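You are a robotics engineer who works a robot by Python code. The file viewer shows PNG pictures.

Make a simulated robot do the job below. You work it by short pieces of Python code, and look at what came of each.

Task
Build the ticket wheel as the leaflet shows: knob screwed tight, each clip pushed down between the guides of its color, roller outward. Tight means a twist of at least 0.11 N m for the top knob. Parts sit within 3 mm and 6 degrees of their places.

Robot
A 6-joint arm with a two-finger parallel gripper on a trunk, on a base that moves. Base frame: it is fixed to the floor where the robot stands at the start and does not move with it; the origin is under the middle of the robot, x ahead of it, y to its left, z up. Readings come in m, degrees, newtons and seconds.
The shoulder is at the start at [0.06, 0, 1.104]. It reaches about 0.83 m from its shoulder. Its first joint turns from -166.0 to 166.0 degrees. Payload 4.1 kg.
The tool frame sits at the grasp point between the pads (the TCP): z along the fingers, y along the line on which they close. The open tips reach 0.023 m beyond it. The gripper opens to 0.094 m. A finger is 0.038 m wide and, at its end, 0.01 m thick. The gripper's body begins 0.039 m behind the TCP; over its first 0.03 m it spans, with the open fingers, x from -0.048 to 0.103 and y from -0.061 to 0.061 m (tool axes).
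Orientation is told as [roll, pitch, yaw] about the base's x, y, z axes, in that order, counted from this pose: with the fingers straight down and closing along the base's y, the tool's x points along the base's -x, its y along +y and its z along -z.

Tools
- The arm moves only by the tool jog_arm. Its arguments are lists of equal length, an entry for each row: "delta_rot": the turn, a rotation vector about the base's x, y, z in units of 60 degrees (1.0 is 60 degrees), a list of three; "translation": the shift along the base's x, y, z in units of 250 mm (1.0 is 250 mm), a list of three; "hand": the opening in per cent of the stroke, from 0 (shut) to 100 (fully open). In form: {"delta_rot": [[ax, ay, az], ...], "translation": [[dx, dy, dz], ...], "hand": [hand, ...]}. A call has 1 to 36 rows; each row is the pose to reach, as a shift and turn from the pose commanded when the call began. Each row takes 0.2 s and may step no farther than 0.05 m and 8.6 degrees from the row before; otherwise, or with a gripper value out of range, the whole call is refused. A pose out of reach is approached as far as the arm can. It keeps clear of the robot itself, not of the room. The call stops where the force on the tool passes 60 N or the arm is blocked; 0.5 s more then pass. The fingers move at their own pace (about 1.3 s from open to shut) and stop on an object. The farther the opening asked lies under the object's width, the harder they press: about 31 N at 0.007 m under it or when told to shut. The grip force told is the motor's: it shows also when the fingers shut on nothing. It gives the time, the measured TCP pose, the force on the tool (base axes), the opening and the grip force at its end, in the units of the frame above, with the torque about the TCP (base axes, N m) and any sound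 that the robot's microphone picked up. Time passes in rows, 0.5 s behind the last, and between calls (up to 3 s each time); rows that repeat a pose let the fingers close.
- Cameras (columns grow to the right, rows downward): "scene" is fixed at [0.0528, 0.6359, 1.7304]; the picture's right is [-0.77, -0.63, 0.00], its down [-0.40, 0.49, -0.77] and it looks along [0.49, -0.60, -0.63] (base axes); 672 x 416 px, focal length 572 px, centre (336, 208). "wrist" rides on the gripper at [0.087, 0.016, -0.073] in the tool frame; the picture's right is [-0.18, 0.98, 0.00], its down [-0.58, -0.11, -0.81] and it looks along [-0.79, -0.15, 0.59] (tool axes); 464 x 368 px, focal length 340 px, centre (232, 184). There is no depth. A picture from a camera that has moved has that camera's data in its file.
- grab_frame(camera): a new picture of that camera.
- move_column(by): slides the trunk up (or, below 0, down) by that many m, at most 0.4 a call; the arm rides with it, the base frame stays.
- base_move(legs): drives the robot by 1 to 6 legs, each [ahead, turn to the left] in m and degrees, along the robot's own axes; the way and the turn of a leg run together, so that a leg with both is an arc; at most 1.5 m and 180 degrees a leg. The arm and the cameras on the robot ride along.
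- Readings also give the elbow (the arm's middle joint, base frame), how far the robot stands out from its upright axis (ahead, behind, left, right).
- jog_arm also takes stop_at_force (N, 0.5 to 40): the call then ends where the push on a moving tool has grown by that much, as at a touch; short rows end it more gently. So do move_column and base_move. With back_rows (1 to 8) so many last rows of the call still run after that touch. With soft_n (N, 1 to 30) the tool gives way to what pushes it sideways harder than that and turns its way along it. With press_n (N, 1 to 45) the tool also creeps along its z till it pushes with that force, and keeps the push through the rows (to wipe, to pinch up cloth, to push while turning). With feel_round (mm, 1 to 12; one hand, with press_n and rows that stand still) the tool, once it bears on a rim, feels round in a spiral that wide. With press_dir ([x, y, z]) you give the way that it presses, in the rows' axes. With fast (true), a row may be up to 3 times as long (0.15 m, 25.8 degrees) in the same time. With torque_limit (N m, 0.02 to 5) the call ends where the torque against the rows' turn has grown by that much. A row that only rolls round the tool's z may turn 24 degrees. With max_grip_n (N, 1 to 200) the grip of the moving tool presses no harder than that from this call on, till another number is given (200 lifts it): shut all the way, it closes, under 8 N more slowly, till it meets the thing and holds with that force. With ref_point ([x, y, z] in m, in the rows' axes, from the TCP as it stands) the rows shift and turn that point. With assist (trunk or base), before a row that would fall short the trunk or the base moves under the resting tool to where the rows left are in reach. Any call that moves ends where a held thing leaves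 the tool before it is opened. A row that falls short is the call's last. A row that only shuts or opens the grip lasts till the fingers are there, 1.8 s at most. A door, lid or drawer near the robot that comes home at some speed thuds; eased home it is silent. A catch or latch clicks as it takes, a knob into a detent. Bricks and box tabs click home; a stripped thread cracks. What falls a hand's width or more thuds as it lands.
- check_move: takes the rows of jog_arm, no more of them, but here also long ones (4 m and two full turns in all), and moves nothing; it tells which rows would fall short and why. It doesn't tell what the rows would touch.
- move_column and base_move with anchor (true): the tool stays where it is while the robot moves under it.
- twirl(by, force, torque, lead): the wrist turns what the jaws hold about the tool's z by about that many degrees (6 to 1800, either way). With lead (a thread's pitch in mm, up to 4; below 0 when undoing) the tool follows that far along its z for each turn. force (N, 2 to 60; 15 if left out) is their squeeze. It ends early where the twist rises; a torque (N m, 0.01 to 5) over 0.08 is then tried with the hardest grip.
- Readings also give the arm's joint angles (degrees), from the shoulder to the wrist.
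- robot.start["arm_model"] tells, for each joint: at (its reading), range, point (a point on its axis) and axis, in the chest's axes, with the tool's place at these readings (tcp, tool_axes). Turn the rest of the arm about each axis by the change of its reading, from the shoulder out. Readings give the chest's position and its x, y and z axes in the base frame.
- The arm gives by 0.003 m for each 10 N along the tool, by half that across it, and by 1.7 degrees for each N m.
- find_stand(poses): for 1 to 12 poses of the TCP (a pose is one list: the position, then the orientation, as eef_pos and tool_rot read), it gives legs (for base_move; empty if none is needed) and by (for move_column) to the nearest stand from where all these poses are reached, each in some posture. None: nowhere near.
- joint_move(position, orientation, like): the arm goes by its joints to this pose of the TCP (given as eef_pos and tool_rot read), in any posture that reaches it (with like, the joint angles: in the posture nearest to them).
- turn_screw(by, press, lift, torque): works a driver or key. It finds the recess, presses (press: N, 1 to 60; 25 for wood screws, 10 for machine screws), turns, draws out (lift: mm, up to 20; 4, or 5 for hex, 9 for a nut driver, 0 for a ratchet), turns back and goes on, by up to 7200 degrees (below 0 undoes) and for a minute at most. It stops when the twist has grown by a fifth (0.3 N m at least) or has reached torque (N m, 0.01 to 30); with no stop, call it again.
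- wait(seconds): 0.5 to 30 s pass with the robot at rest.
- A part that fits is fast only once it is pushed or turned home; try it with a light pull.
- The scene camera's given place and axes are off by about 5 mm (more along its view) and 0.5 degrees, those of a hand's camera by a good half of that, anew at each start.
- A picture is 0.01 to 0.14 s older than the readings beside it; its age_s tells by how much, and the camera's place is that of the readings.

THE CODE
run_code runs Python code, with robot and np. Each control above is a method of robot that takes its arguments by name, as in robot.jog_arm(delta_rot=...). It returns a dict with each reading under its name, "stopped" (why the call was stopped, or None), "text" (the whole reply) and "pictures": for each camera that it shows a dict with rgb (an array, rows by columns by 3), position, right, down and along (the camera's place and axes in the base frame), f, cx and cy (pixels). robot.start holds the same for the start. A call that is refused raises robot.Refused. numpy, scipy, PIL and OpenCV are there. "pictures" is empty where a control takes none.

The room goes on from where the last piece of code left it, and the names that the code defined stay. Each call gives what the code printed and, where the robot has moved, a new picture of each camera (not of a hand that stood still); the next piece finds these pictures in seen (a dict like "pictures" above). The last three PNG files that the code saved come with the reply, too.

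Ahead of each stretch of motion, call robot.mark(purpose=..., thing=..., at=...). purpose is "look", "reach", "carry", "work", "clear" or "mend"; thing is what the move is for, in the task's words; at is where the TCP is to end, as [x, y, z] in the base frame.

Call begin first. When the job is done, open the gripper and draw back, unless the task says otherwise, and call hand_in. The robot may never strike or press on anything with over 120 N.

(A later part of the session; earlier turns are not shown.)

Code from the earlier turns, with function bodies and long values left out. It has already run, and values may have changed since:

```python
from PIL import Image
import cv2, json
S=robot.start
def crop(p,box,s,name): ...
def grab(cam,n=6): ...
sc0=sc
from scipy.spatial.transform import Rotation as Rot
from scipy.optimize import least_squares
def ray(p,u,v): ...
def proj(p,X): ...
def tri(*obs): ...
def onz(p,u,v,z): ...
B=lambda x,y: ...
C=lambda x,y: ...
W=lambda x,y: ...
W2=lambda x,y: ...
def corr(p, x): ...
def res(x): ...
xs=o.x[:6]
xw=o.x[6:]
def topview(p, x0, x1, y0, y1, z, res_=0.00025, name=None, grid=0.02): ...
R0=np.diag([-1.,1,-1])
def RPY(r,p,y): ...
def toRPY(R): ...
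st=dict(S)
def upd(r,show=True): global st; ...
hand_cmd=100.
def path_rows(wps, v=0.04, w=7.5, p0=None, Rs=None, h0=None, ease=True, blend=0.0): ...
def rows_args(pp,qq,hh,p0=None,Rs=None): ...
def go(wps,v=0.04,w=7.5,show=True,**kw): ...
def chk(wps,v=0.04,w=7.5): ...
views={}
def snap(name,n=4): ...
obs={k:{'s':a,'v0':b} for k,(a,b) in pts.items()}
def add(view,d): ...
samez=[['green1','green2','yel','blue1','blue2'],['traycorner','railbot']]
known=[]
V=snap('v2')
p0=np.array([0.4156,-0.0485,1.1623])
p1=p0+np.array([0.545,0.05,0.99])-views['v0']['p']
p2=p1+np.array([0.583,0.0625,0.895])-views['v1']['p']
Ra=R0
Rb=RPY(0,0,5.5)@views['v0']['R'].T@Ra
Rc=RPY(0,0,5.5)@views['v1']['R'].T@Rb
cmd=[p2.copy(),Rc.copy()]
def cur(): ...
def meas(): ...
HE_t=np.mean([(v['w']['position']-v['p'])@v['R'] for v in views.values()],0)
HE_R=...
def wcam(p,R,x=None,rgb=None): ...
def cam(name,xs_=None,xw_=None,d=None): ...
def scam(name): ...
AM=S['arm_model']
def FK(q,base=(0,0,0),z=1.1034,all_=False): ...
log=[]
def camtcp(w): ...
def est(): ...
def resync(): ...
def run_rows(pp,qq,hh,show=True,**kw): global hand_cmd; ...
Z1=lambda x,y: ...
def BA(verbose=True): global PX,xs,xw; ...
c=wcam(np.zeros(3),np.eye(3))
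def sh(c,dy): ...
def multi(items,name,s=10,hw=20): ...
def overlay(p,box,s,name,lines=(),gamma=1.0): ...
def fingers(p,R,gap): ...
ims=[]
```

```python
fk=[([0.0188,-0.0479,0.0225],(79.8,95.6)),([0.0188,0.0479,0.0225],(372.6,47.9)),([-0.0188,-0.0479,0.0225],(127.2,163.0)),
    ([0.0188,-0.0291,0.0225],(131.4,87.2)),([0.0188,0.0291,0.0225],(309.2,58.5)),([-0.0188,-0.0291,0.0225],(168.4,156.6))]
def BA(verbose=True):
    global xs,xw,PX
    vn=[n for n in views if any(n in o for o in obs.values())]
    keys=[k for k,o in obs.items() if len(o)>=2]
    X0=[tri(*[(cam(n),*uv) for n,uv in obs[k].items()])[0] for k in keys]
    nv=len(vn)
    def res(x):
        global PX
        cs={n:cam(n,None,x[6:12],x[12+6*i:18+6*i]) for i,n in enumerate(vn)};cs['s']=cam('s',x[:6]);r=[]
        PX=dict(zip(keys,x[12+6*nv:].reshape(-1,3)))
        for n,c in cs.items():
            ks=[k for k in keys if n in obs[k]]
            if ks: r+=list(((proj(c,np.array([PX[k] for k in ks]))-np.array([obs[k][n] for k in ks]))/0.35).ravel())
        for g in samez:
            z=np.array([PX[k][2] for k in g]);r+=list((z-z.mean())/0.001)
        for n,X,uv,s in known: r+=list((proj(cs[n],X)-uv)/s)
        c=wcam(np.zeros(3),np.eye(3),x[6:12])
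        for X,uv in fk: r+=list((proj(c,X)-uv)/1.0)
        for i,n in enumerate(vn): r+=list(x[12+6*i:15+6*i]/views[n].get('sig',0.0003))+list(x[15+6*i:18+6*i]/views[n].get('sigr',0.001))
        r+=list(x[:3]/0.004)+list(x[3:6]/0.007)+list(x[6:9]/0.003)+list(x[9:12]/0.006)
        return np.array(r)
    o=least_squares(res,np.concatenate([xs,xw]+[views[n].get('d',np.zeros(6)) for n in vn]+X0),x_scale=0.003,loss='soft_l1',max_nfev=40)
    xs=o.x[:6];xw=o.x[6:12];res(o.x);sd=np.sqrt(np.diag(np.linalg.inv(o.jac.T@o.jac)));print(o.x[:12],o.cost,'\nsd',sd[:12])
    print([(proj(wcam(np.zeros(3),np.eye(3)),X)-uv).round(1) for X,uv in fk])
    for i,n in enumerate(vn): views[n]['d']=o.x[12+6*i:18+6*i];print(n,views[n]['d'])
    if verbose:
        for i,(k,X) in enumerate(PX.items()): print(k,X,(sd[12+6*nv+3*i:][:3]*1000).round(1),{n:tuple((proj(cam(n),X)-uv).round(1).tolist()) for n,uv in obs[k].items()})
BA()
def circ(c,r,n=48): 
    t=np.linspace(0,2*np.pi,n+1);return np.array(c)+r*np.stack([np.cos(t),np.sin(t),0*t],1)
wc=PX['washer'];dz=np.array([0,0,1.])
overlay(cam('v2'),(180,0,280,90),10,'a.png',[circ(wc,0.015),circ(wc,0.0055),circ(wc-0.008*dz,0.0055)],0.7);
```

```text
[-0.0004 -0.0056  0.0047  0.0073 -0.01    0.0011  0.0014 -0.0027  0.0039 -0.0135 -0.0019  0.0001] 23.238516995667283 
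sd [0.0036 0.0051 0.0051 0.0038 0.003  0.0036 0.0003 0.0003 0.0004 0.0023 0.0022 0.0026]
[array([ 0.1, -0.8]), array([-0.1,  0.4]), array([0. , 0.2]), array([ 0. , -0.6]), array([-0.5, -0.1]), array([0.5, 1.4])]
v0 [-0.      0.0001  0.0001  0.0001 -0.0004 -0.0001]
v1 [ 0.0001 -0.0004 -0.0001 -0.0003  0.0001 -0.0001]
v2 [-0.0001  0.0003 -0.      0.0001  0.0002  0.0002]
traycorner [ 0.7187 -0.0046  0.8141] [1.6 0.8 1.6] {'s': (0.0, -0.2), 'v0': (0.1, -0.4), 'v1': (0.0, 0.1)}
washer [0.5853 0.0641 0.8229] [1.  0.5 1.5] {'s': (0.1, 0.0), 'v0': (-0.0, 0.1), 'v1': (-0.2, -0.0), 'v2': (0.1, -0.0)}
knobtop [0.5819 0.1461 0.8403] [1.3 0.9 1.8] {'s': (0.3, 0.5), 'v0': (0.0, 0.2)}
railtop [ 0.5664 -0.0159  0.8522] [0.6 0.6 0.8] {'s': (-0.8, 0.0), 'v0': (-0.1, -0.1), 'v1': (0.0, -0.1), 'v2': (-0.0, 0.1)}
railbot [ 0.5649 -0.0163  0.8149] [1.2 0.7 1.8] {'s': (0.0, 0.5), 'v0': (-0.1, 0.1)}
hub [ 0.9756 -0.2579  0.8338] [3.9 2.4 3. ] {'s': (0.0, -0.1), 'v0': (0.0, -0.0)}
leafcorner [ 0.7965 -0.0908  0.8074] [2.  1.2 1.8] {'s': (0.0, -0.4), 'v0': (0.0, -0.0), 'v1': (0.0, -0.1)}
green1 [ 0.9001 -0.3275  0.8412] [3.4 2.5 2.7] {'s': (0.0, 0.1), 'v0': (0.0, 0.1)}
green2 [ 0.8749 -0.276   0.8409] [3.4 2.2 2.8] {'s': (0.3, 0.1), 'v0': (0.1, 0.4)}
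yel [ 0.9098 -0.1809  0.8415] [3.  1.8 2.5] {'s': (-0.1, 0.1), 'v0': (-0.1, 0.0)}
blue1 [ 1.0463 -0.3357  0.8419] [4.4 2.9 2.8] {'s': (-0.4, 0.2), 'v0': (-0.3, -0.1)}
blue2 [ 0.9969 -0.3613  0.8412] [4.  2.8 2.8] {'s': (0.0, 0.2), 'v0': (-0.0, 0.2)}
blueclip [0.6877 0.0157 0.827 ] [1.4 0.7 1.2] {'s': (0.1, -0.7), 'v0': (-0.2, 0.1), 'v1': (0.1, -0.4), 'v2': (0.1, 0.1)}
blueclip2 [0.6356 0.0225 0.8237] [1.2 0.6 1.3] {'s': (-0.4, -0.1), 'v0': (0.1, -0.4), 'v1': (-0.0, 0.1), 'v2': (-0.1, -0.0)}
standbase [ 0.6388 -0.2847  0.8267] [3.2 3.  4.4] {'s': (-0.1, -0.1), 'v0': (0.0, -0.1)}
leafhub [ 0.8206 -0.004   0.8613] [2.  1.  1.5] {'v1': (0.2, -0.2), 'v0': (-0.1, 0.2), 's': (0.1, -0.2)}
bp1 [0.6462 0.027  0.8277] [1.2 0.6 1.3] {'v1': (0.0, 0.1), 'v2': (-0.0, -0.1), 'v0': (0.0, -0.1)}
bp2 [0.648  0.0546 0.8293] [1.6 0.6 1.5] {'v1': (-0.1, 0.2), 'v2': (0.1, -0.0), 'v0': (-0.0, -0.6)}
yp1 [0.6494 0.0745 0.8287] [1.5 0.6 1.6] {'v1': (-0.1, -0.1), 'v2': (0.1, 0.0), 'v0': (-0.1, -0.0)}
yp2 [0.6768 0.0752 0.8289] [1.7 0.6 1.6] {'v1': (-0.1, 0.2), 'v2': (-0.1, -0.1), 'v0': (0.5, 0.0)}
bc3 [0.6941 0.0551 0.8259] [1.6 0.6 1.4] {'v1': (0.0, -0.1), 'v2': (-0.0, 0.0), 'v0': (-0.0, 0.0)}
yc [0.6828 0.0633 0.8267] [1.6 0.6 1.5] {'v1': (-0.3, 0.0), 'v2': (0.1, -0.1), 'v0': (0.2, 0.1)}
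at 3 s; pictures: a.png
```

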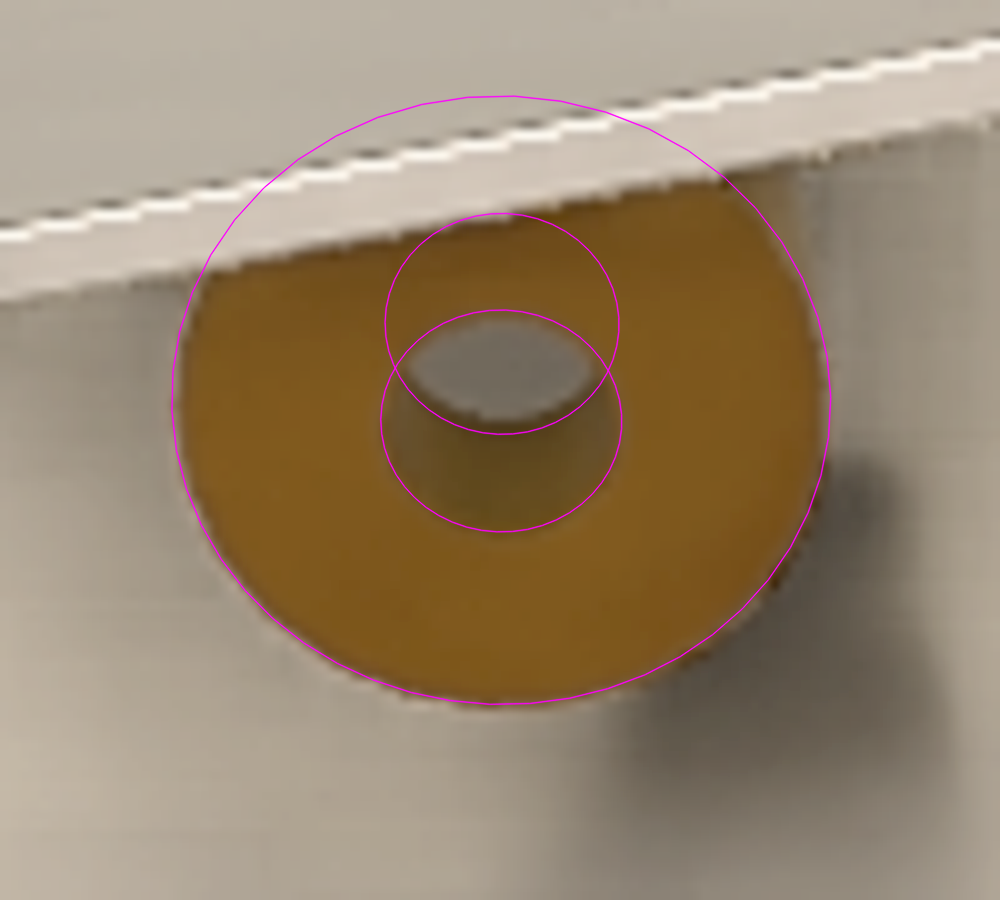

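```python
def hand(h,n=1,show=True,**kw):
    p,R=cur();return run_rows(np.array([p]*n),np.array([R]*n),np.array([h]*n,float),show=show,**kw)
KEEP=('stopped','time_s','eef_pos','tool_rot','ft_force','moment','finger_gap','grip_force','joint angles')
def upd(r,show=True):
    global st
    st={**st,**r}
    if show: print({k:v for k,v in r.items() if k not in ('pictures','text','chest axes','stands out','elbow','arm_model','trunk travel left (down, up)',"joints allow a turn about the tool's z of")})
    return r
robot.mark(purpose='reach',thing='washer',at=[0.585,0.064,0.8385])
r=go([([0.5852,0.0641,0.8385],RPY(0,0,5.5),48)],v=0.02)
V=snap('v3')
if not r['stopped'] and abs(r['ft_force'][2])<3:
    r=hand(20)
    V=snap('v4')
crop(views['v3']['w'],(0,0,464,260),3.3,'a.png');crop(V['w'],(0,0,464,260),3.3,'b.png')
print({k:(proj(cam('v3'),X)*3.3).round() for k,X in PX.items()})
```

```text
{'stopped': None, 'time_s': 3.9, 'eef_pos': [0.584, 0.0639, 0.839], 'tool_rot': [0.3, 0.0, 5.3], 'ft_force': [-1.3, 0.1, 0.1], 'moment': [-0.02, -0.03, -0.02], 'finger_gap': 0.0456, 'grip_force': 0.0, 'joint angles': [-7.0, 56.4, 0.0, 82.6, 0.2, 41.0, 1.2], 'robot x, y, heading': [0.0009, 0.0019, 0.0], 'chest position': [-0.001, 0.0008, 1.1034]}
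cmd [0.5852 0.0641 0.8385] [0.  0.  5.5] est-cmd mm [ 0.1 -0.2  0.7] [ 0.26 -0.12 -0.  ]
{'stopped': None, 'time_s': 4.8, 'eef_pos': [0.584, 0.064, 0.839], 'tool_rot': [0.3, -0.1, 5.3], 'ft_force': [-0.2, -0.5, -0.4], 'mean force': [-0.03, -0.07, 0.13], 'moment': [0.04, 0.01, -0.01], 'finger_gap': 0.0291, 'grip_force': 30.7, 'joint angles': [-7.0, 56.4, 0.0, 82.6, 0.2, 41.0, 1.3], 'robot x, y, heading': [0.0009, 0.0019, 0.0], 'chest position': [-0.0009, 0.0009, 1.1034]}
cmd [0.5852 0.0641 0.8385] [0.  0.  5.5] est-cmd mm [ 0.2 -0.1  0.6] [ 0.26 -0.16 -0.  ]
{'traycorner': array([493., 864.]), 'washer': array([752., 429.]), 'knobtop': array([1651.,  484.]), 'railtop': array([-228.,  580.]), 'railbot': array([-53., 279.]), 'hub': array([  55., 1183.]), 'leafcorner': array([273., 962.]), 'green1': array([-271., 1173.]), 'green2': array([-190., 1156.]), 'yel': array([ 143., 1173.]), 'blue1': array([ -20., 1230.]), 'blue2': array([-153., 1213.]), 'blueclip': array([543., 860.]), 'blueclip2': array([502., 695.]), 'standbase': array([-1299.,   803.]), 'leafhub': array([ 581., 1189.]), 'bp1': array([547., 753.]), 'bp2': array([730., 761.]), 'yp1': array([863., 756.]), 'yp2': array([870., 833.]), 'bc3': array([762., 861.]), 'yc': array([802., 839.])}
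at 5 s; pictures: scene, wrist, a.png, b.png
```

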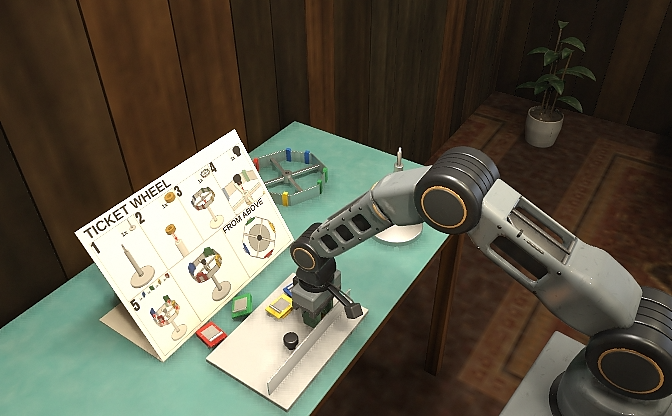

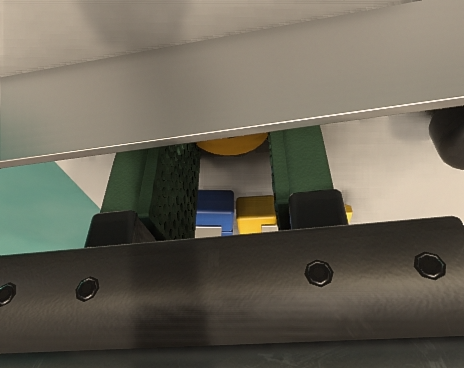

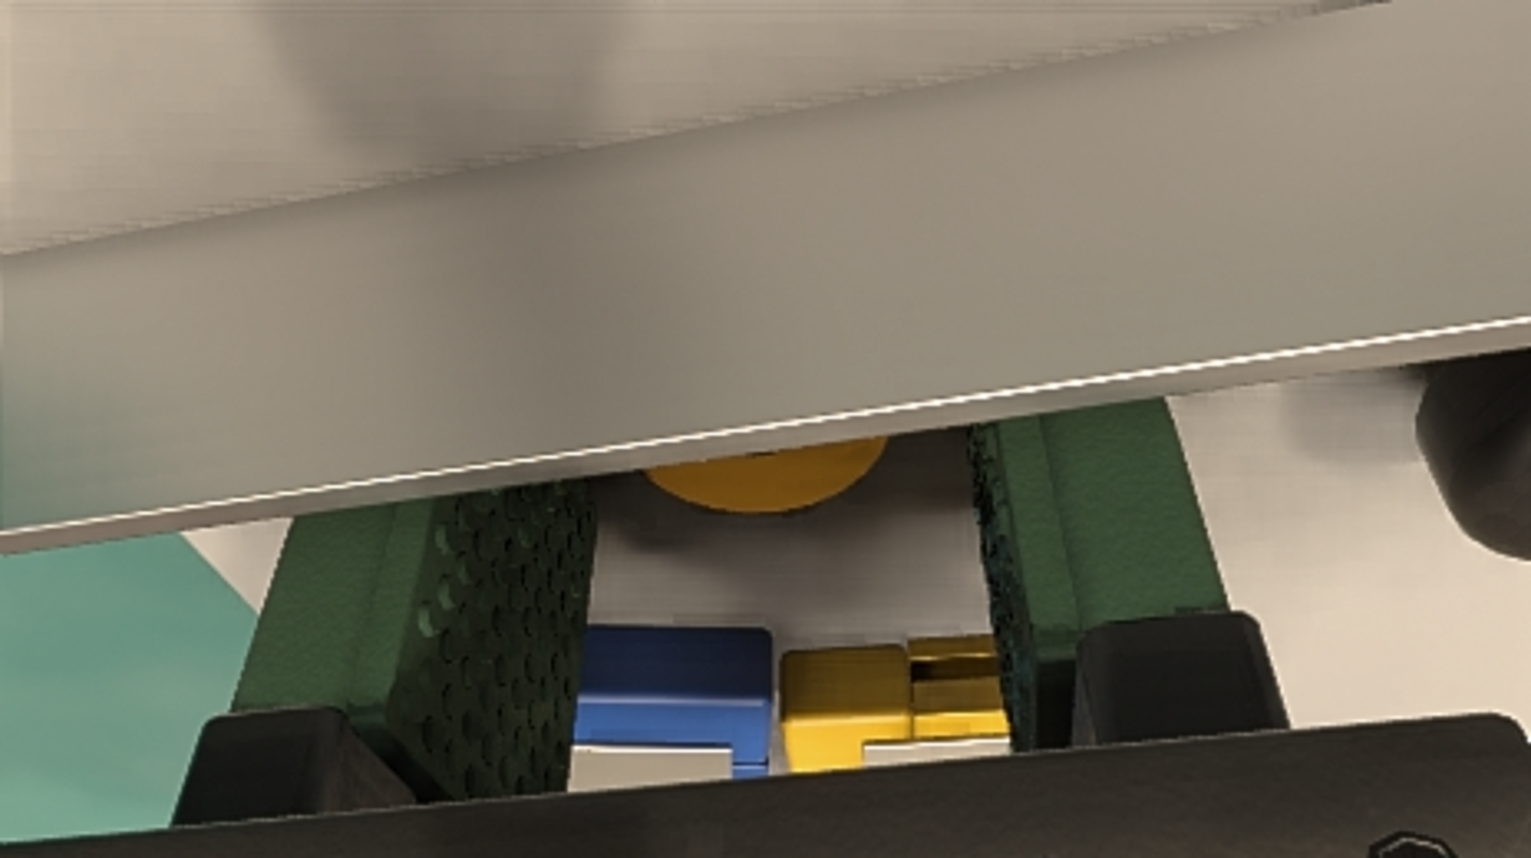

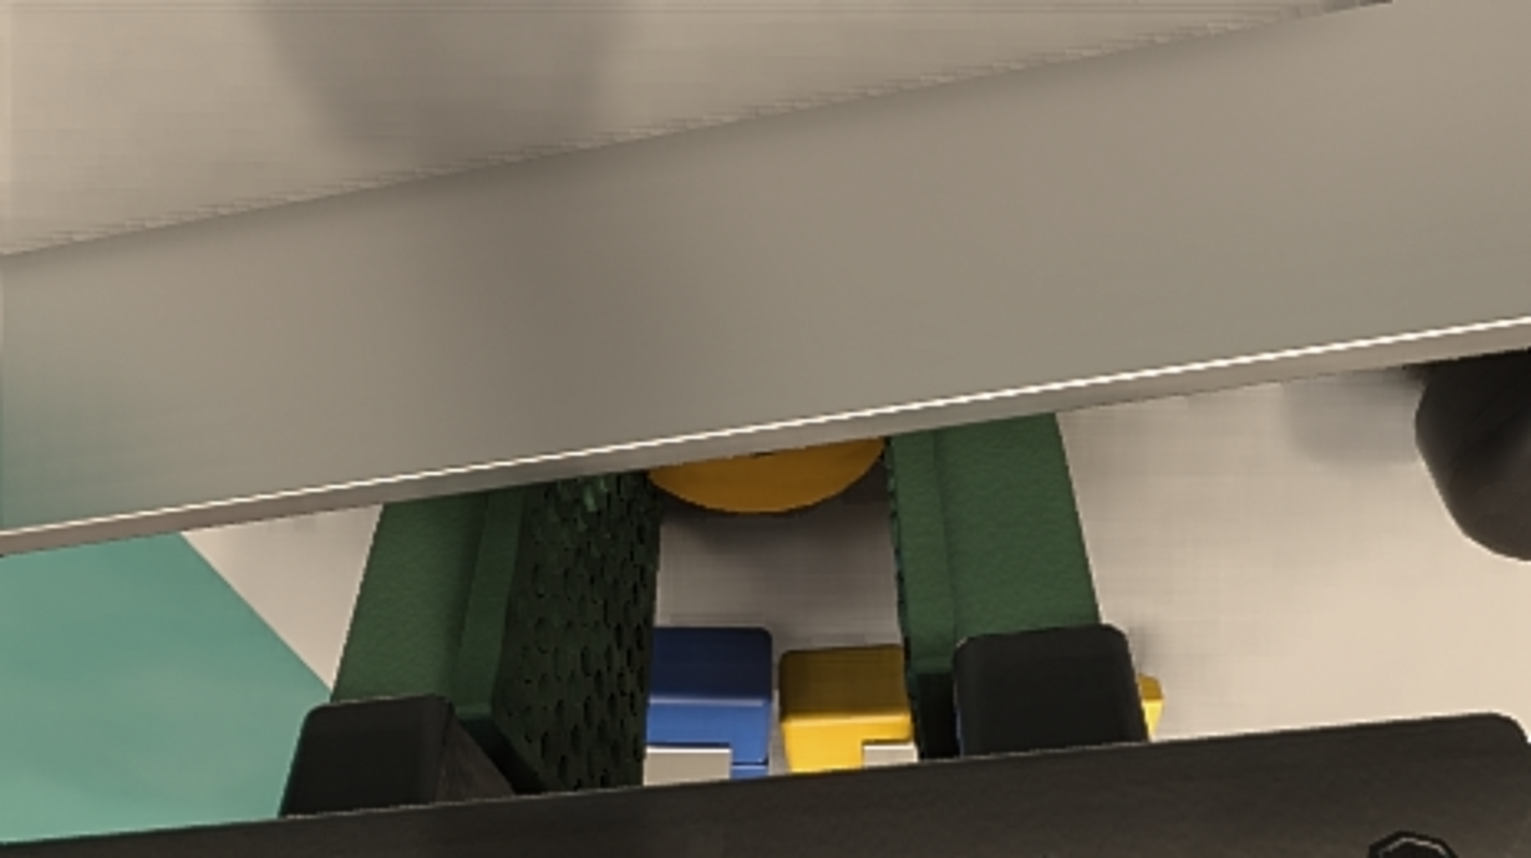

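```python
add('v3',{'bp2':W(732,750),'yp1':W(863,746)})
for n,v in views.items():
    q,Q=camtcp(v['w']);print(n,((q-v['p'])*1000).round(1),np.degrees(Rot.from_matrix(Q@v['R'].T).as_rotvec()).round(2))
s=cam('s')
def onaxis(p,u,v,xy):
    o,d=ray(p,u,v);t=(np.array(xy)-o[:2])@d[:2]/(d[:2]@d[:2]);return o+t*d
sb=PX['standbase']
for k,uv in dict(tip=C(961,103),pin=C(957,138),sh=C(953,211)).items(): print(k,onaxis(s,*uv,sb[:2]))
# analytic IK
_,_,JP=FK([0,0,0,0,0,0,0],z=0,all_=True);p00,R00=FK([0]*7,z=0);print(JP,p00,R00)
SH=np.array([0.06,0,0]);L1=np.hypot(*(JP[3]-SH)[[0,2]]);L2=np.hypot(*(JP[5]-JP[3])[[0,2]]);LT=np.linalg.norm(p00-JP[5])
a1=np.arctan2(*(JP[3]-SH)[[0,2]]);a2=np.arctan2(*(JP[5]-JP[3])[[0,2]]);print(L1,L2,LT,a1,a2)
RNG=np.array(AM['range'])
def IK(p,R,base,z=1.1034,lim=True):
    Rb=Rot.from_euler('z',base[2],degrees=True).as_matrix();p=Rb.T@(np.array(p)-[base[0],base[1],z]);R=Rb.T@R
    w=p-LT*R[:,2]-SH;q1=-np.arctan2(w[1],w[0]);r=np.hypot(w[0],w[1]);D=np.hypot(r,w[2])
    c=(D*D-L1*L1-L2*L2)/(2*L1*L2)
    if abs(c)>1: return []
    e=np.arccos(c);t1=np.arctan2(r,w[2])-np.arctan2(L2*np.sin(e),L1+L2*np.cos(e));q2=t1-a1;q4=e+a1-a2
    M=Rot.from_euler('ZY',[-q1,q2+q4]).as_matrix().T@R@R00.T
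    a,b,c=Rot.from_matrix(M).as_euler('ZYZ',degrees=True);out=[]
    wr_=lambda x:(x+180)%360-180
    for q in ([a,b,c],[wr_(a+180),-b,wr_(c+180)]):
        Q=np.r_[np.degrees([q1,q2,0,q4]),q]
        if not lim or ((Q>=RNG[:,0])&(Q<=RNG[:,1])).all(): out.append(Q)
    return out
print(IK(*cur(),(0,0,0)))
# leaflet plane
A=lambda x,y:(65+x/5,120+y/5)
lb=onz(s,*A(493,1210),0.807);lc=PX['leafcorner'];n_=np.cross(lb-lc,PX['leafhub']-lc);n_/=np.linalg.norm(n_);print(lb,lc,n_)
def onplane(p,u,v,X,n):
    o,d=ray(p,u,v);return o+d*((X-o)@n)/(d@n)
print(onplane(s,*A(46,563),lc,n_),onplane(s,*A(848,44),lc,n_))
for uv in [(486,187),(309,416)]: print('table',onz(s,*uv,0.806))
print('leg',onz(s,433,374,0),onz(s,556,332,0.93),onz(s,499,416,0.93),onz(s,499,416,0.8))
topview(s,0.5,0.85,-0.04,0.3,0.826,0.0003,'a.png');
```

```text
v0 [0.3 0.1 0.1] [ 0.05 -0.09 -0.02]
v1 [-0.1 -1.   0.1] [-0.02 -0.03 -0.01]
v2 [-0.2  0.9 -0.2] [-0.05  0.12  0.03]
v3 [ 0.8 -0.3  0.8] [ 0.24 -0.19  0.09]
v4 [ 0.8 -0.2  0.7] [ 0.24 -0.2   0.1 ]
tip [ 0.6389 -0.2845  1.0394]
pin [ 0.6394 -0.2843  1.0239]
sh [ 0.6389 -0.2846  0.9909]
[[ 0.06    0.     -0.1608]
 [ 0.06   -0.0001  0.0001]
 [ 0.06   -0.0001  0.0937]
 [ 0.0963 -0.0001  0.3122]
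 [ 0.06   -0.0001  0.4201]
 [ 0.06   -0.0001  0.6491]
 [ 0.0601 -0.0001  0.7191]] [ 0.0601 -0.0001  0.8261] [[ 1.     -0.     -0.0001]
 [ 0.      1.      0.0001]
 [ 0.0001 -0.0001  1.    ]]
0.3143477012974666 0.33880417384862344 0.1770000282998052 0.1156607717895688 -0.1072720824943384
[array([-6.9585, 56.4877,  0.    , 82.4247, -0.0045, 41.092 ,  1.4609])]
[0.752  0.3284 0.807 ] [ 0.7965 -0.0908  0.8074] [ 0.8476  0.0895 -0.5231]
[0.9087 0.343  1.0634] [ 0.9531 -0.0807  1.0629]
table [ 0.5423 -0.5759  0.806 ]
table [0.458  0.2344 0.806 ]
leg [ 0.576  -0.5123  0.    ] [ 0.1775 -0.1094  0.93  ] [0.1788 0.1016 0.93  ] [0.1984 0.0159 0.8   ]
at 5 s; pictures: a.png
```

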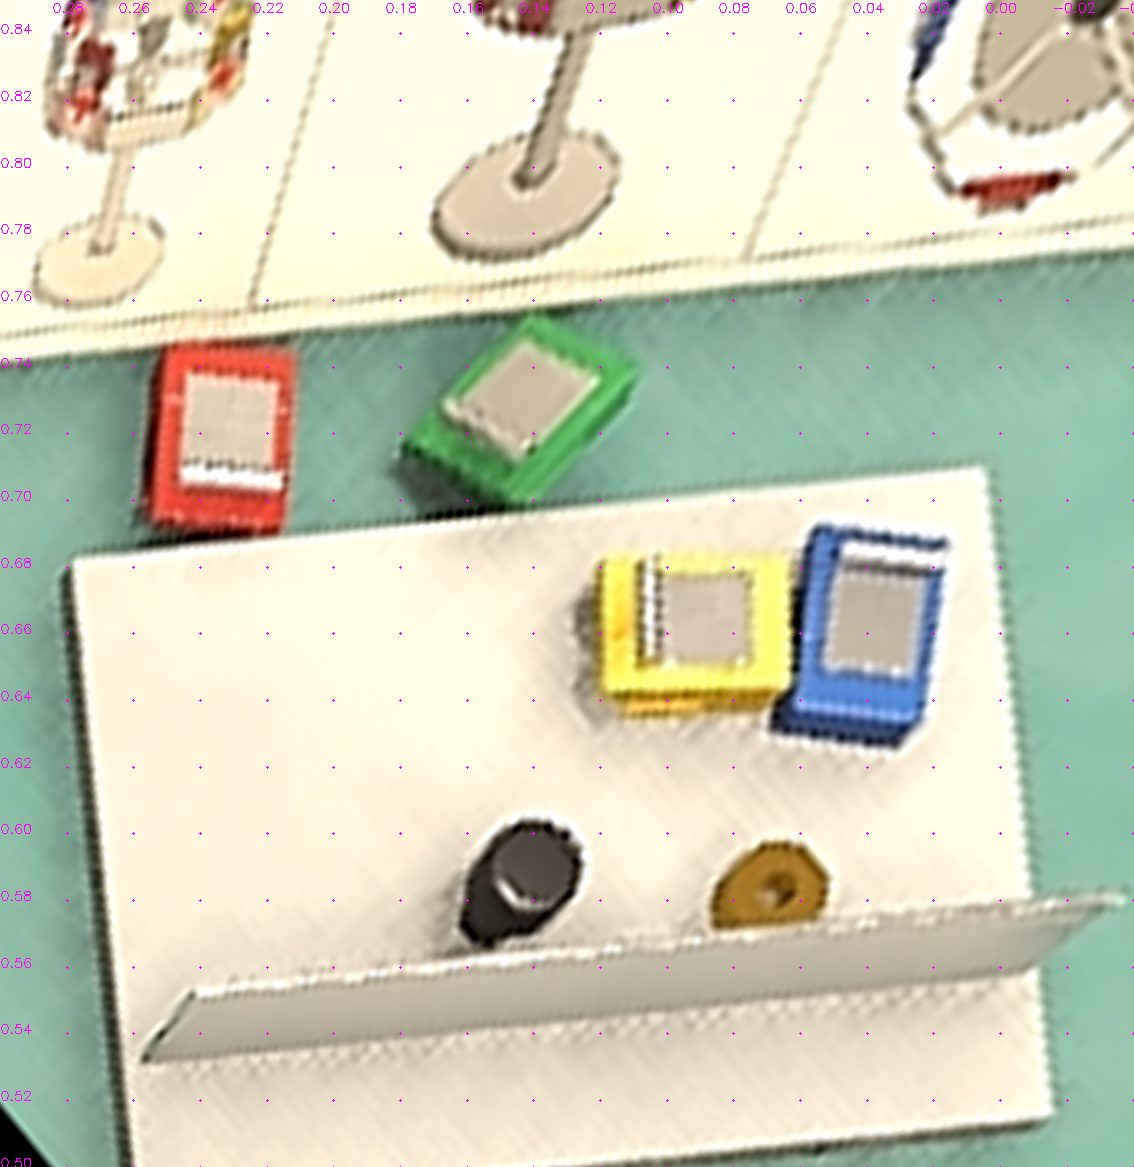

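```python
robot.mark(purpose='carry',thing='washer',at=[0.639,-0.285,1.016])
r=go([([0.585,0.064,0.90],None,None),([0.385,-0.02,1.115],RPY(0,0,0),None)])
V=snap('v5')
if not r['stopped'] and r['finger_gap']>0.027:
    r=upd(robot.base_move(legs=[[0.10,-24],[0.178,0]]));resync()
    V=snap('v6')
crop(views['v5']['w'],(0,0,464,260),3.3,'a.png');crop(V['w'],(0,0,464,260),3.3,'b.png')
print({k:(proj(cam('v5'),X)*3.3).round() for k,X in PX.items()})
print({k:(proj(cam('v6'),X)*3.3).round() for k,X in PX.items()})
```

```text
{'stopped': None, 'time_s': 7.5, 'eef_pos': [0.3856, -0.0201, 1.1141], 'tool_rot': [0.1, 0.2, 0.0], 'ft_force': [0.5, 0.7, -1.0], 'moment': [-0.02, 0.01, -0.02], 'finger_gap': 0.0288, 'grip_force': 31.1, 'joint angles': [3.5, -4.5, 0.0, 122.5, 0.1, 62.2, -3.6], 'robot x, y, heading': [0.0009, 0.0019, 0.0], 'chest position': [-0.0007, 0.0008, 1.1034]}
cmd [ 0.385 -0.02   1.115] [0. 0. 0.] est-cmd mm [ 1.4 -0.4 -0.5] [ 0.06  0.06 -0.02]
{'stopped': None, 'time_s': 10.3, 'eef_pos': [0.602, -0.2704, 1.1139], 'tool_rot': [0.0, 0.0, -24.3], 'ft_force': [-1.6, 0.3, -0.7], 'moment': [-0.01, -0.01, 0.0], 'finger_gap': 0.0288, 'grip_force': 31.0, 'joint angles': [3.6, -4.5, 0.0, 122.5, 0.1, 62.0, -3.6], 'robot x, y, heading': [0.2576, -0.0948, -24.4], 'chest position': [0.2601, -0.0948, 1.1028]}
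resync [ 0.6022 -0.2714  1.1146] [  0.0862  -0.1758 -24.4065]
{'traycorner': array([920., 482.]), 'washer': array([1076.,  246.]), 'knobtop': array([1318.,  233.]), 'railtop': array([866., 287.]), 'railbot': array([859., 221.]), 'hub': array([585., 792.]), 'leafcorner': array([775., 584.]), 'green1': array([445., 759.]), 'green2': array([506., 733.]), 'yel': array([668., 747.]), 'blue1': array([515., 851.]), 'blue2': array([456., 826.]), 'blueclip': array([961., 453.]), 'blueclip2': array([971., 361.]), 'standbase': array([305., 462.]), 'leafhub': array([942., 673.]), 'bp1': array([984., 385.]), 'bp2': array([1050.,  381.]), 'yp1': array([1098.,  376.]), 'yp2': array([1096.,  422.]), 'bc3': array([1048.,  450.]), 'yc': array([1068.,  432.])}
{'traycorner': array([2100., -732.]), 'washer': array([ 3397., -3028.]), 'knobtop': array([ 6756., -6298.]), 'railtop': array([ 2513., -2405.]), 'railbot': array([ 2245., -2206.]), 'hub': array([1251.,  472.]), 'leafcorner': array([1630., -146.]), 'green1': array([1046.,  451.]), 'green2': array([1139.,  364.]), 'yel': array([1412.,  315.]), 'blue1': array([1144.,  615.]), 'blue2': array([1061.,  585.]), 'blueclip': array([ 2344., -1045.]), 'blueclip2': array([ 2523., -1608.]), 'standbase': array([ 797., -189.]), 'leafhub': array([2144., -190.]), 'bp1': array([ 2561., -1528.]), 'bp2': array([ 2879., -1753.]), 'yp1': array([ 3124., -1931.]), 'yp2': array([ 2980., -1568.]), 'bc3': array([ 2673., -1230.]), 'yc': array([ 2803., -1401.])}
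at 10 s; pictures: scene, wrist, a.png, b.png
```

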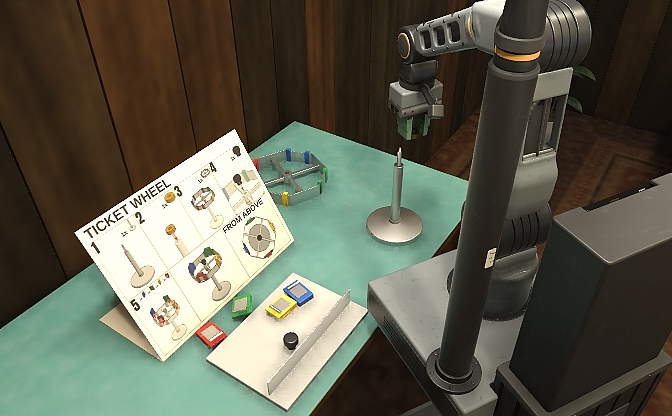

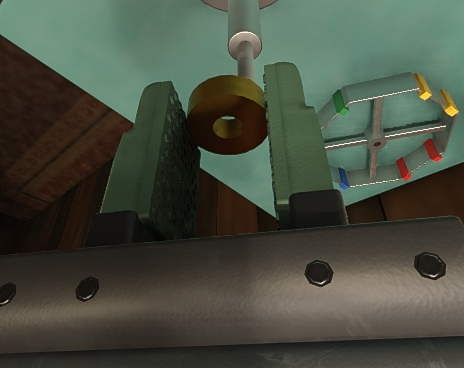

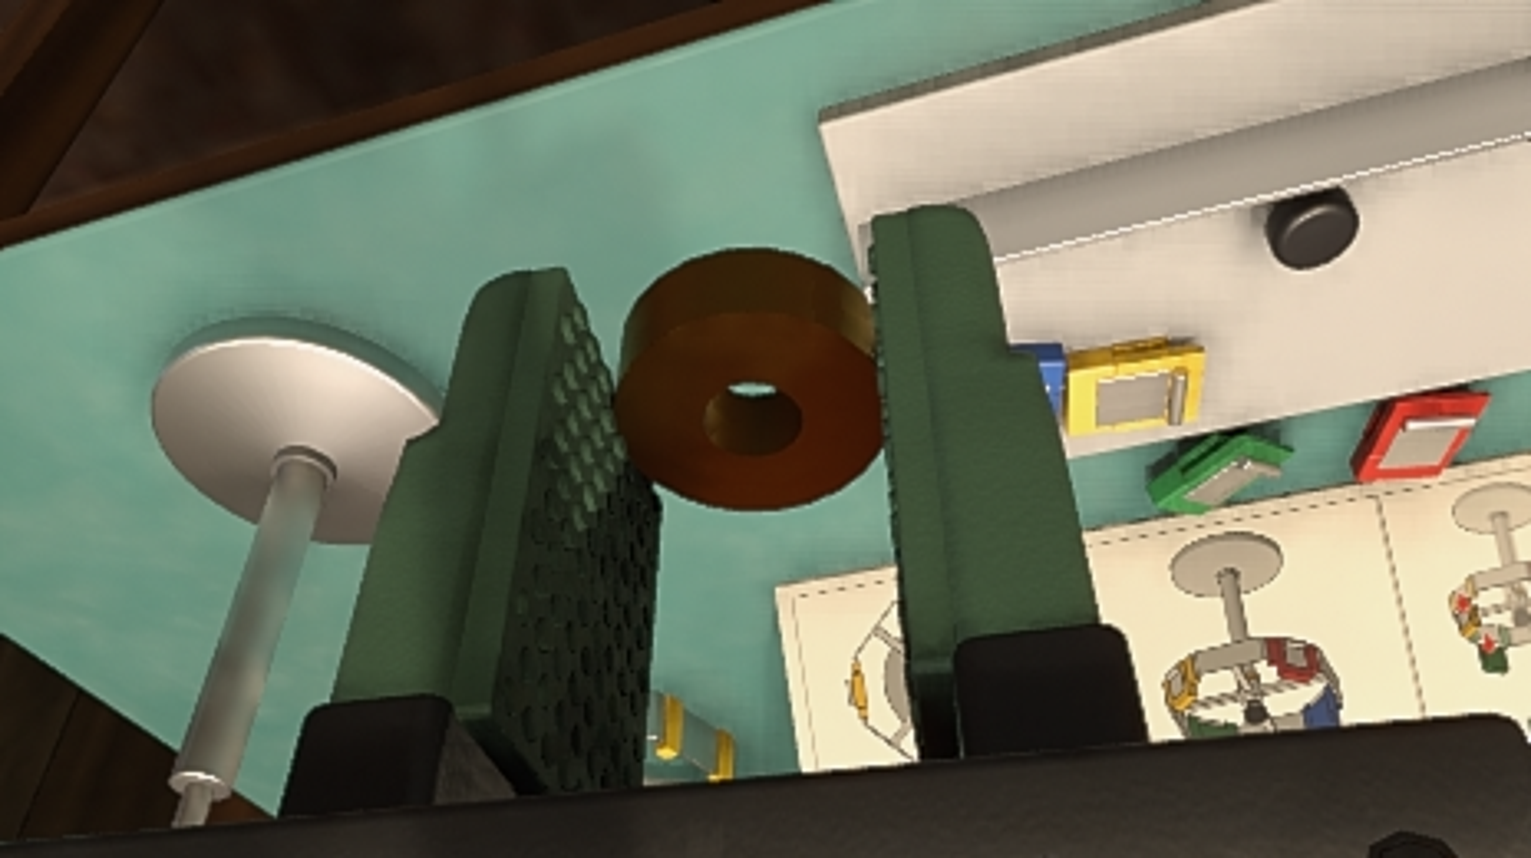

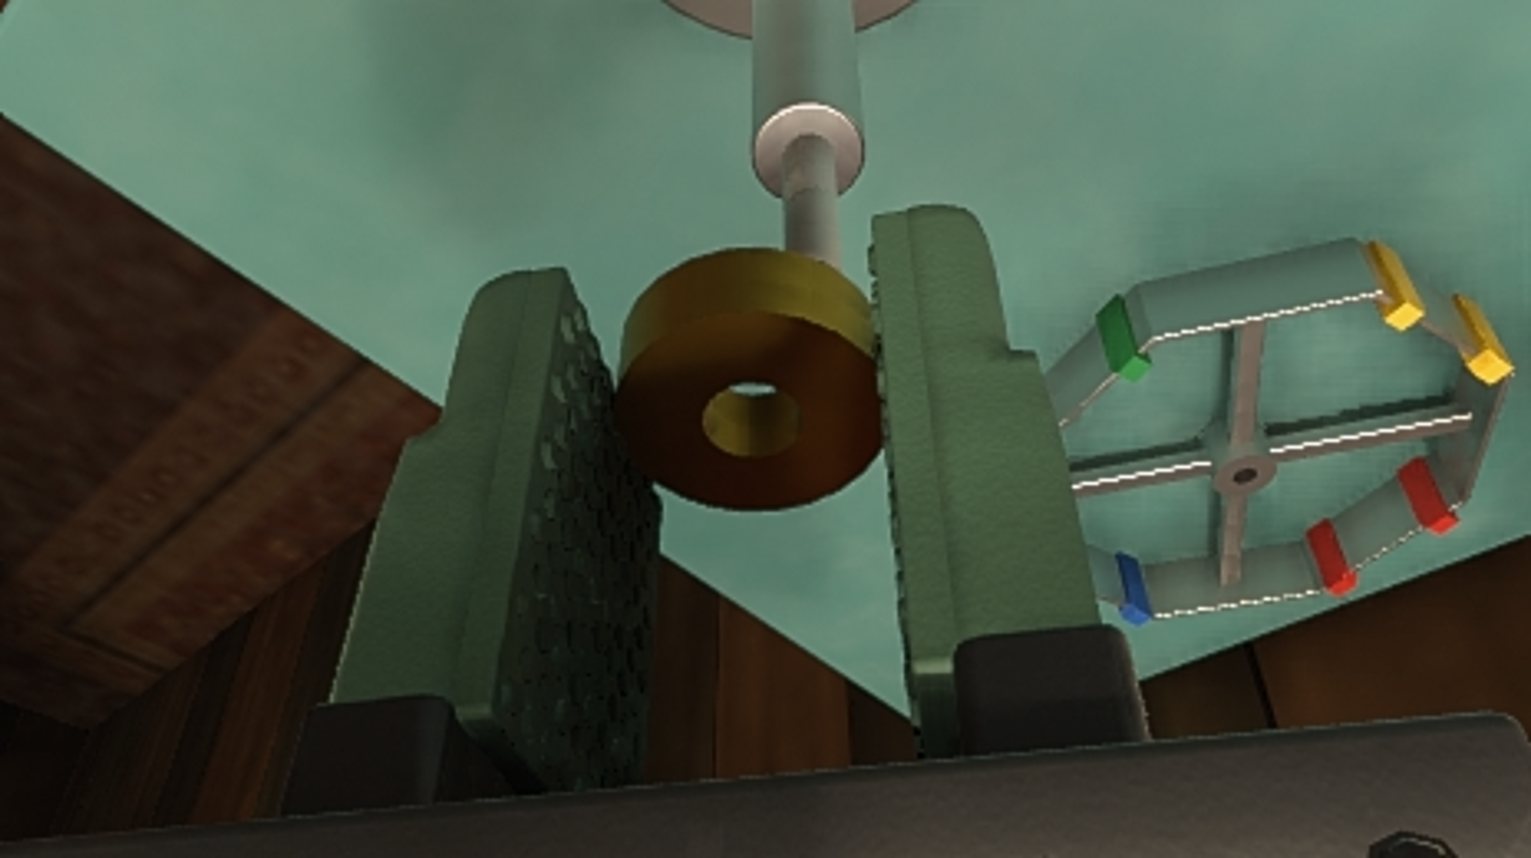

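```python
add('v5',{'knobtop':W(1316,234),'leafcorner':W(775,588),'yel':W(667,750),'standbase':W(304,469),'yp1':W(1098,379),'yp2':W(1096,426),'yc':W(1067,435),'shoulder':W(198,785),'tray2':W(819,123)})
add('s',{'shoulder':C(953,211),'tray2':B(1101,297)})
add('v6',{'hub':W(1244,475),'green2':W(1134,368),'yel':W(1404,316),'blue1':W(1137,615),'shoulder':W(808,152)})
for n,v in views.items():
    v.setdefault('cp',v['p']);v.setdefault('cR',v['R']);q,Q=camtcp(v['w'])
    v['p']=(q+v['cp'])/2;v['R']=Rot.from_matrix([Q,v['cR']]).mean().as_matrix();v['sig']=0.0006;v['sigr']=0.002;v.pop('d',None)
def snap(name,n=4):
    v=views[name]={'w':grab('wrist',n),'s':grab('scene',n),'cp':cur()[0],'cR':cur()[1],'gap':st['finger_gap'],'sig':0.0006,'sigr':0.002}
    q,Q=est();v['p']=(2*q+v['cp'])/3;v['R']=Rot.from_matrix([Q,Q,v['cR']]).mean().as_matrix()
    return v
BA()
for n,v in views.items():
    q,Q=camtcp(v['w']);print(n,((q-v['p'])*1000).round(1),(Rot.from_matrix(Q@v['R'].T).as_rotvec()*1000).round(1))
c0=wcam(np.zeros(3),np.eye(3),rgb=views['v6']['w']['rgb'])
wt=onz(c0,*W(752,420),0.016);print(wt)
overlay(c0,(170,0,290,165),7,'a.png',[circ(wt,0.015),circ(wt,0.0054),circ(wt+0.009*dz,0.015)]+[(L-views['v6']['p']-views['v6']['d'][:3])@Rot.from_rotvec(views['v6']['d'][3:]).as_matrix()@views['v6']['R'] for L in (circ(PX['shoulder'],0.01),circ(PX['shoulder'],0.0045))],0.6);
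s=cam('s');print(onz(s,368,283,0.943),onz(s,453,373,0.943),onaxis(s,368,313,onz(s,368,283,0.943)[:2]))
```

```text
[ 0.0002 -0.0073  0.0026  0.0056 -0.0104  0.0017  0.0013 -0.0021  0.004  -0.0086 -0.0014  0.0007] 26.94152223788522 
sd [0.0034 0.0043 0.0033 0.0033 0.0027 0.0029 0.0003 0.0004 0.0004 0.0028 0.0022 0.0019]
[array([ 0.2, -0.7]), array([-0.2,  0.2]), array([-0. ,  0.6]), array([ 0.1, -0.5]), array([-0.5, -0.2]), array([0.5, 1.8])]
v0 [-0.     -0.0001  0.0002 -0.0017 -0.0019 -0.0008]
v1 [ 0.0003 -0.0001 -0.0001  0.0001 -0.0003  0.0002]
v2 [-0.0001  0.     -0.0001 -0.0001  0.0005 -0.0001]
v3 [-0.0001  0.      0.      0.     -0.      0.    ]
v5 [-0.0001  0.0001 -0.0002  0.0007  0.0018 -0.0008]
v6 [ 0.      0.      0.0001  0.0003 -0.0005  0.0014]
traycorner [ 0.7193 -0.0048  0.8123] [1.6 0.7 1.5] {'s': (0.0, -0.2), 'v0': (0.1, -0.3), 'v1': (-0.0, 0.2)}
washer [0.5856 0.0643 0.8214] [1.1 0.5 1.5] {'s': (0.1, 0.0), 'v0': (-0.0, 0.0), 'v1': (-0.1, -0.0), 'v2': (0.1, 0.0)}
knobtop [0.5822 0.1464 0.8386] [1.3 0.8 1.7] {'s': (0.3, 0.6), 'v0': (-0.2, 0.0), 'v5': (0.2, 0.2)}
railtop [ 0.5663 -0.016   0.8516] [0.7 0.6 0.9] {'s': (-0.7, -0.2), 'v0': (-0.1, 0.0), 'v1': (0.1, -0.1), 'v2': (-0.0, 0.0)}
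railbot [ 0.5651 -0.0164  0.8134] [1.2 0.6 1.8] {'s': (0.0, 0.5), 'v0': (-0.1, 0.1)}
hub [ 0.979  -0.2603  0.83  ] [2.9 1.6 2.3] {'s': (-0.1, -0.1), 'v0': (-0.2, -0.0), 'v6': (0.1, -0.1)}
leafcorner [ 0.7974 -0.0912  0.8053] [1.9 1.  1.7] {'s': (0.0, -0.3), 'v0': (0.1, -0.0), 'v1': (0.0, -0.0), 'v5': (-0.1, -0.1)}
green1 [ 0.9021 -0.3294  0.8381] [2.7 2.  2.1] {'s': (0.0, 0.1), 'v0': (-0.0, 0.0)}
green2 [ 0.8774 -0.2778  0.8379] [2.2 1.4 2. ] {'s': (0.1, 0.1), 'v0': (0.1, 0.5), 'v6': (-0.1, -0.1)}
yel [ 0.9117 -0.1821  0.8383] [2.1 1.2 1.8] {'s': (-0.1, 0.3), 'v0': (-0.1, -0.1), 'v5': (-0.0, 0.3), 'v6': (0.0, 0.0)}
blue1 [ 1.0485 -0.3383  0.8384] [3.3 2.2 2.2] {'s': (-0.1, 0.2), 'v0': (-0.6, -0.2), 'v6': (0.1, 0.1)}
blue2 [ 0.9992 -0.3634  0.838 ] [3.2 2.3 2.2] {'s': (0.0, 0.2), 'v0': (-0.0, 0.2)}
blueclip [0.6883 0.0156 0.8253] [1.4 0.6 1.2] {'s': (0.1, -0.7), 'v0': (-0.2, 0.1), 'v1': (0.1, -0.5), 'v2': (0.1, 0.1)}
blueclip2 [0.6359 0.0224 0.8223] [1.2 0.6 1.3] {'s': (-0.4, -0.2), 'v0': (0.1, -0.4), 'v1': (-0.0, 0.1), 'v2': (-0.1, -0.0)}
standbase [ 0.6382 -0.2846  0.8266] [2.7 2.5 3.5] {'s': (0.1, -0.4), 'v0': (0.2, 0.1), 'v5': (-0.1, -0.4)}
leafhub [ 0.8217 -0.0043  0.8593] [1.9 0.8 1.4] {'v1': (0.1, -0.1), 'v0': (-0.0, 0.2), 's': (0.1, -0.1)}
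bp1 [0.6466 0.027  0.8263] [1.3 0.5 1.3] {'v1': (0.0, 0.1), 'v2': (-0.0, -0.1), 'v0': (0.0, -0.1)}
bp2 [0.6489 0.0547 0.8275] [1.4 0.5 1.1] {'v1': (0.0, 0.3), 'v2': (0.2, -0.0), 'v0': (-0.0, -0.6), 'v3': (-0.2, -0.0)}
yp1 [0.6498 0.0746 0.8272] [1.4 0.5 1.1] {'v1': (-0.1, -0.1), 'v2': (-0.1, 0.0), 'v0': (0.0, -0.0), 'v3': (0.2, 0.0), 'v5': (-0.2, 0.1)}
yp2 [0.6777 0.0754 0.8271] [1.8 0.6 1.6] {'v1': (-0.0, 0.2), 'v2': (-0.1, -0.1), 'v0': (0.5, 0.1), 'v5': (-0.0, -0.2)}
bc3 [0.695  0.0552 0.824 ] [1.7 0.6 1.4] {'v1': (0.1, -0.1), 'v2': (-0.0, 0.0), 'v0': (-0.0, 0.1)}
yc [0.6837 0.0634 0.8248] [1.7 0.6 1.5] {'v1': (-0.2, 0.0), 'v2': (0.0, -0.1), 'v0': (0.2, 0.1), 'v5': (0.0, -0.1)}
shoulder [ 0.6376 -0.2844  0.9903] [1.  0.9 1.4] {'v5': (0.1, 0.1), 's': (0.3, 0.2), 'v6': (-0.0, 0.0)}
tray2 [ 0.5223 -0.0252  0.8118] [1.3 0.7 2. ] {'v5': (-0.0, -0.0), 's': (-0.0, -0.0)}
v0 [0.1 0.  0. ] [ 0.5 -0.8 -0.2]
v1 [-0.1 -0.5  0. ] [-0.1 -0.3 -0.1]
v2 [-0.1  0.4 -0.1] [-0.4  1.   0.3]
v3 [ 0.4 -0.1  0.4] [ 2.1 -1.6  0.8]
v4 [ 0.4 -0.1  0.4] [ 2.1 -1.7  0.9]
v5 [ 0.9 -0.2 -0.2] [ 0.3 -0.  -0.3]
v6 [ 0.  -0.2  0.2] [ 0.  -0.9 -0.5]
[0.0007 0.0002 0.016 ]
[0.4964 0.0165 0.943 ] [0.269  0.0884 0.943 ] [0.4945 0.0151 0.8574]
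at 10 s; pictures: a.png
```

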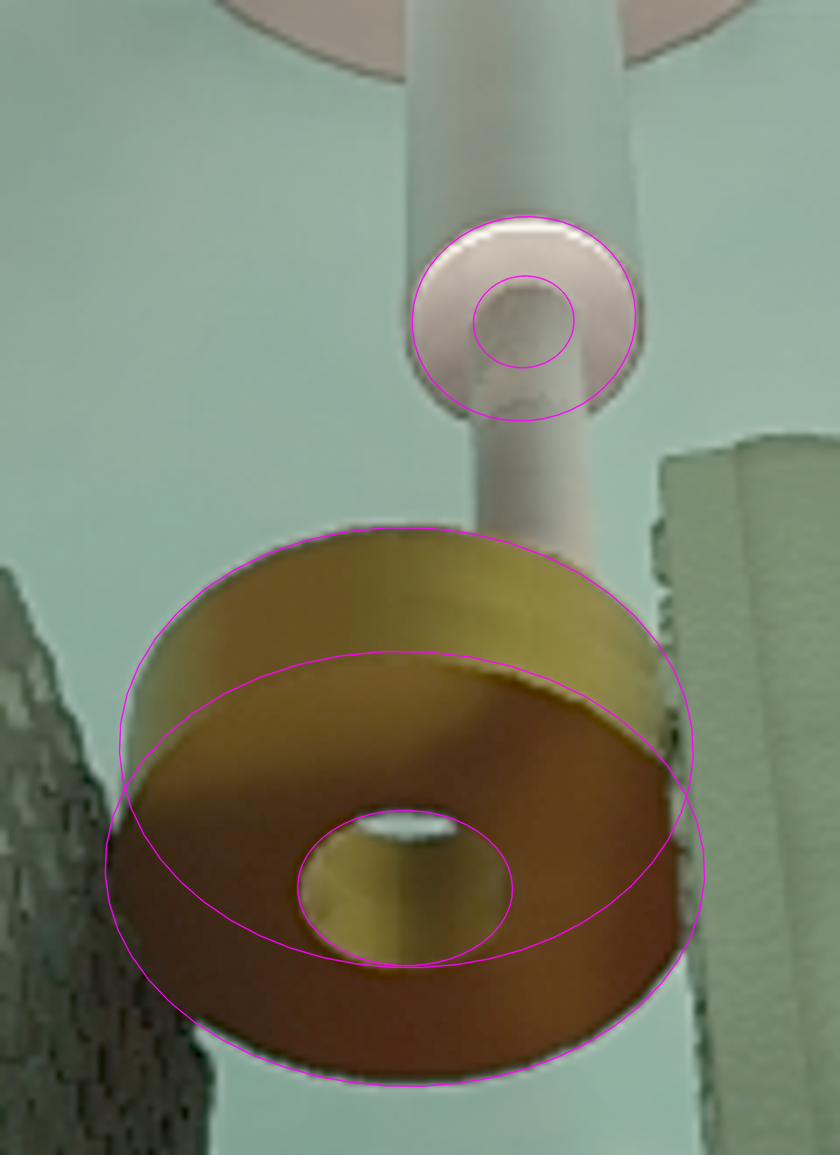

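```python
obs['shoulder']['v6']=(170+525/7,325/7)
ST=onz(cam('v6'),*obs['shoulder']['v6'],0.9903);print(ST)
Rw=RPY(0,0,-24.4)
tgt=ST-Rw@np.array([wt[0],wt[1],0]);tgt[2]=1.072
r=go([(tgt+[-0.004,0.002,0.016],Rw,None),(tgt,Rw,None)],v=0.02)
V=snap('v7')
L=[circ(ST,0.0102),circ(ST,0.0047),circ(ST+0.034*dz,0.0047),circ(ST+0.049*dz,0.003)]
wb=V['p']+V['R']@(wt+0.009*dz)
overlay(cam('v7'),(170,0,290,165),7,'a.png',L,0.6)
overlay(scam('v7'),(370,110,430,180),12,'b.png',L+[circ(wb,0.015)],0.7);
```

```text
[ 0.6379 -0.2844  0.9903]
{'stopped': None, 'time_s': 11.5, 'eef_pos': [0.6388, -0.2844, 1.0723], 'tool_rot': [0.0, 0.0, -24.4], 'ft_force': [-0.2, -0.3, -1.1], 'moment': [0.04, 0.0, 0.0], 'finger_gap': 0.0288, 'grip_force': 30.7, 'joint angles': [2.7, 5.5, 0.0, 119.1, 0.1, 55.4, -2.8], 'robot x, y, heading': [0.2573, -0.0947, -24.5], 'chest position': [0.2604, -0.0949, 1.1028]}
cmd [ 0.6385 -0.2849  1.072 ] [  0.    0.  -24.4] est-cmd mm [0.2 0.6 1.2] [ 0.02 -0.08 -0.05]
at 11 s; pictures: scene, wrist, a.png, b.png
```

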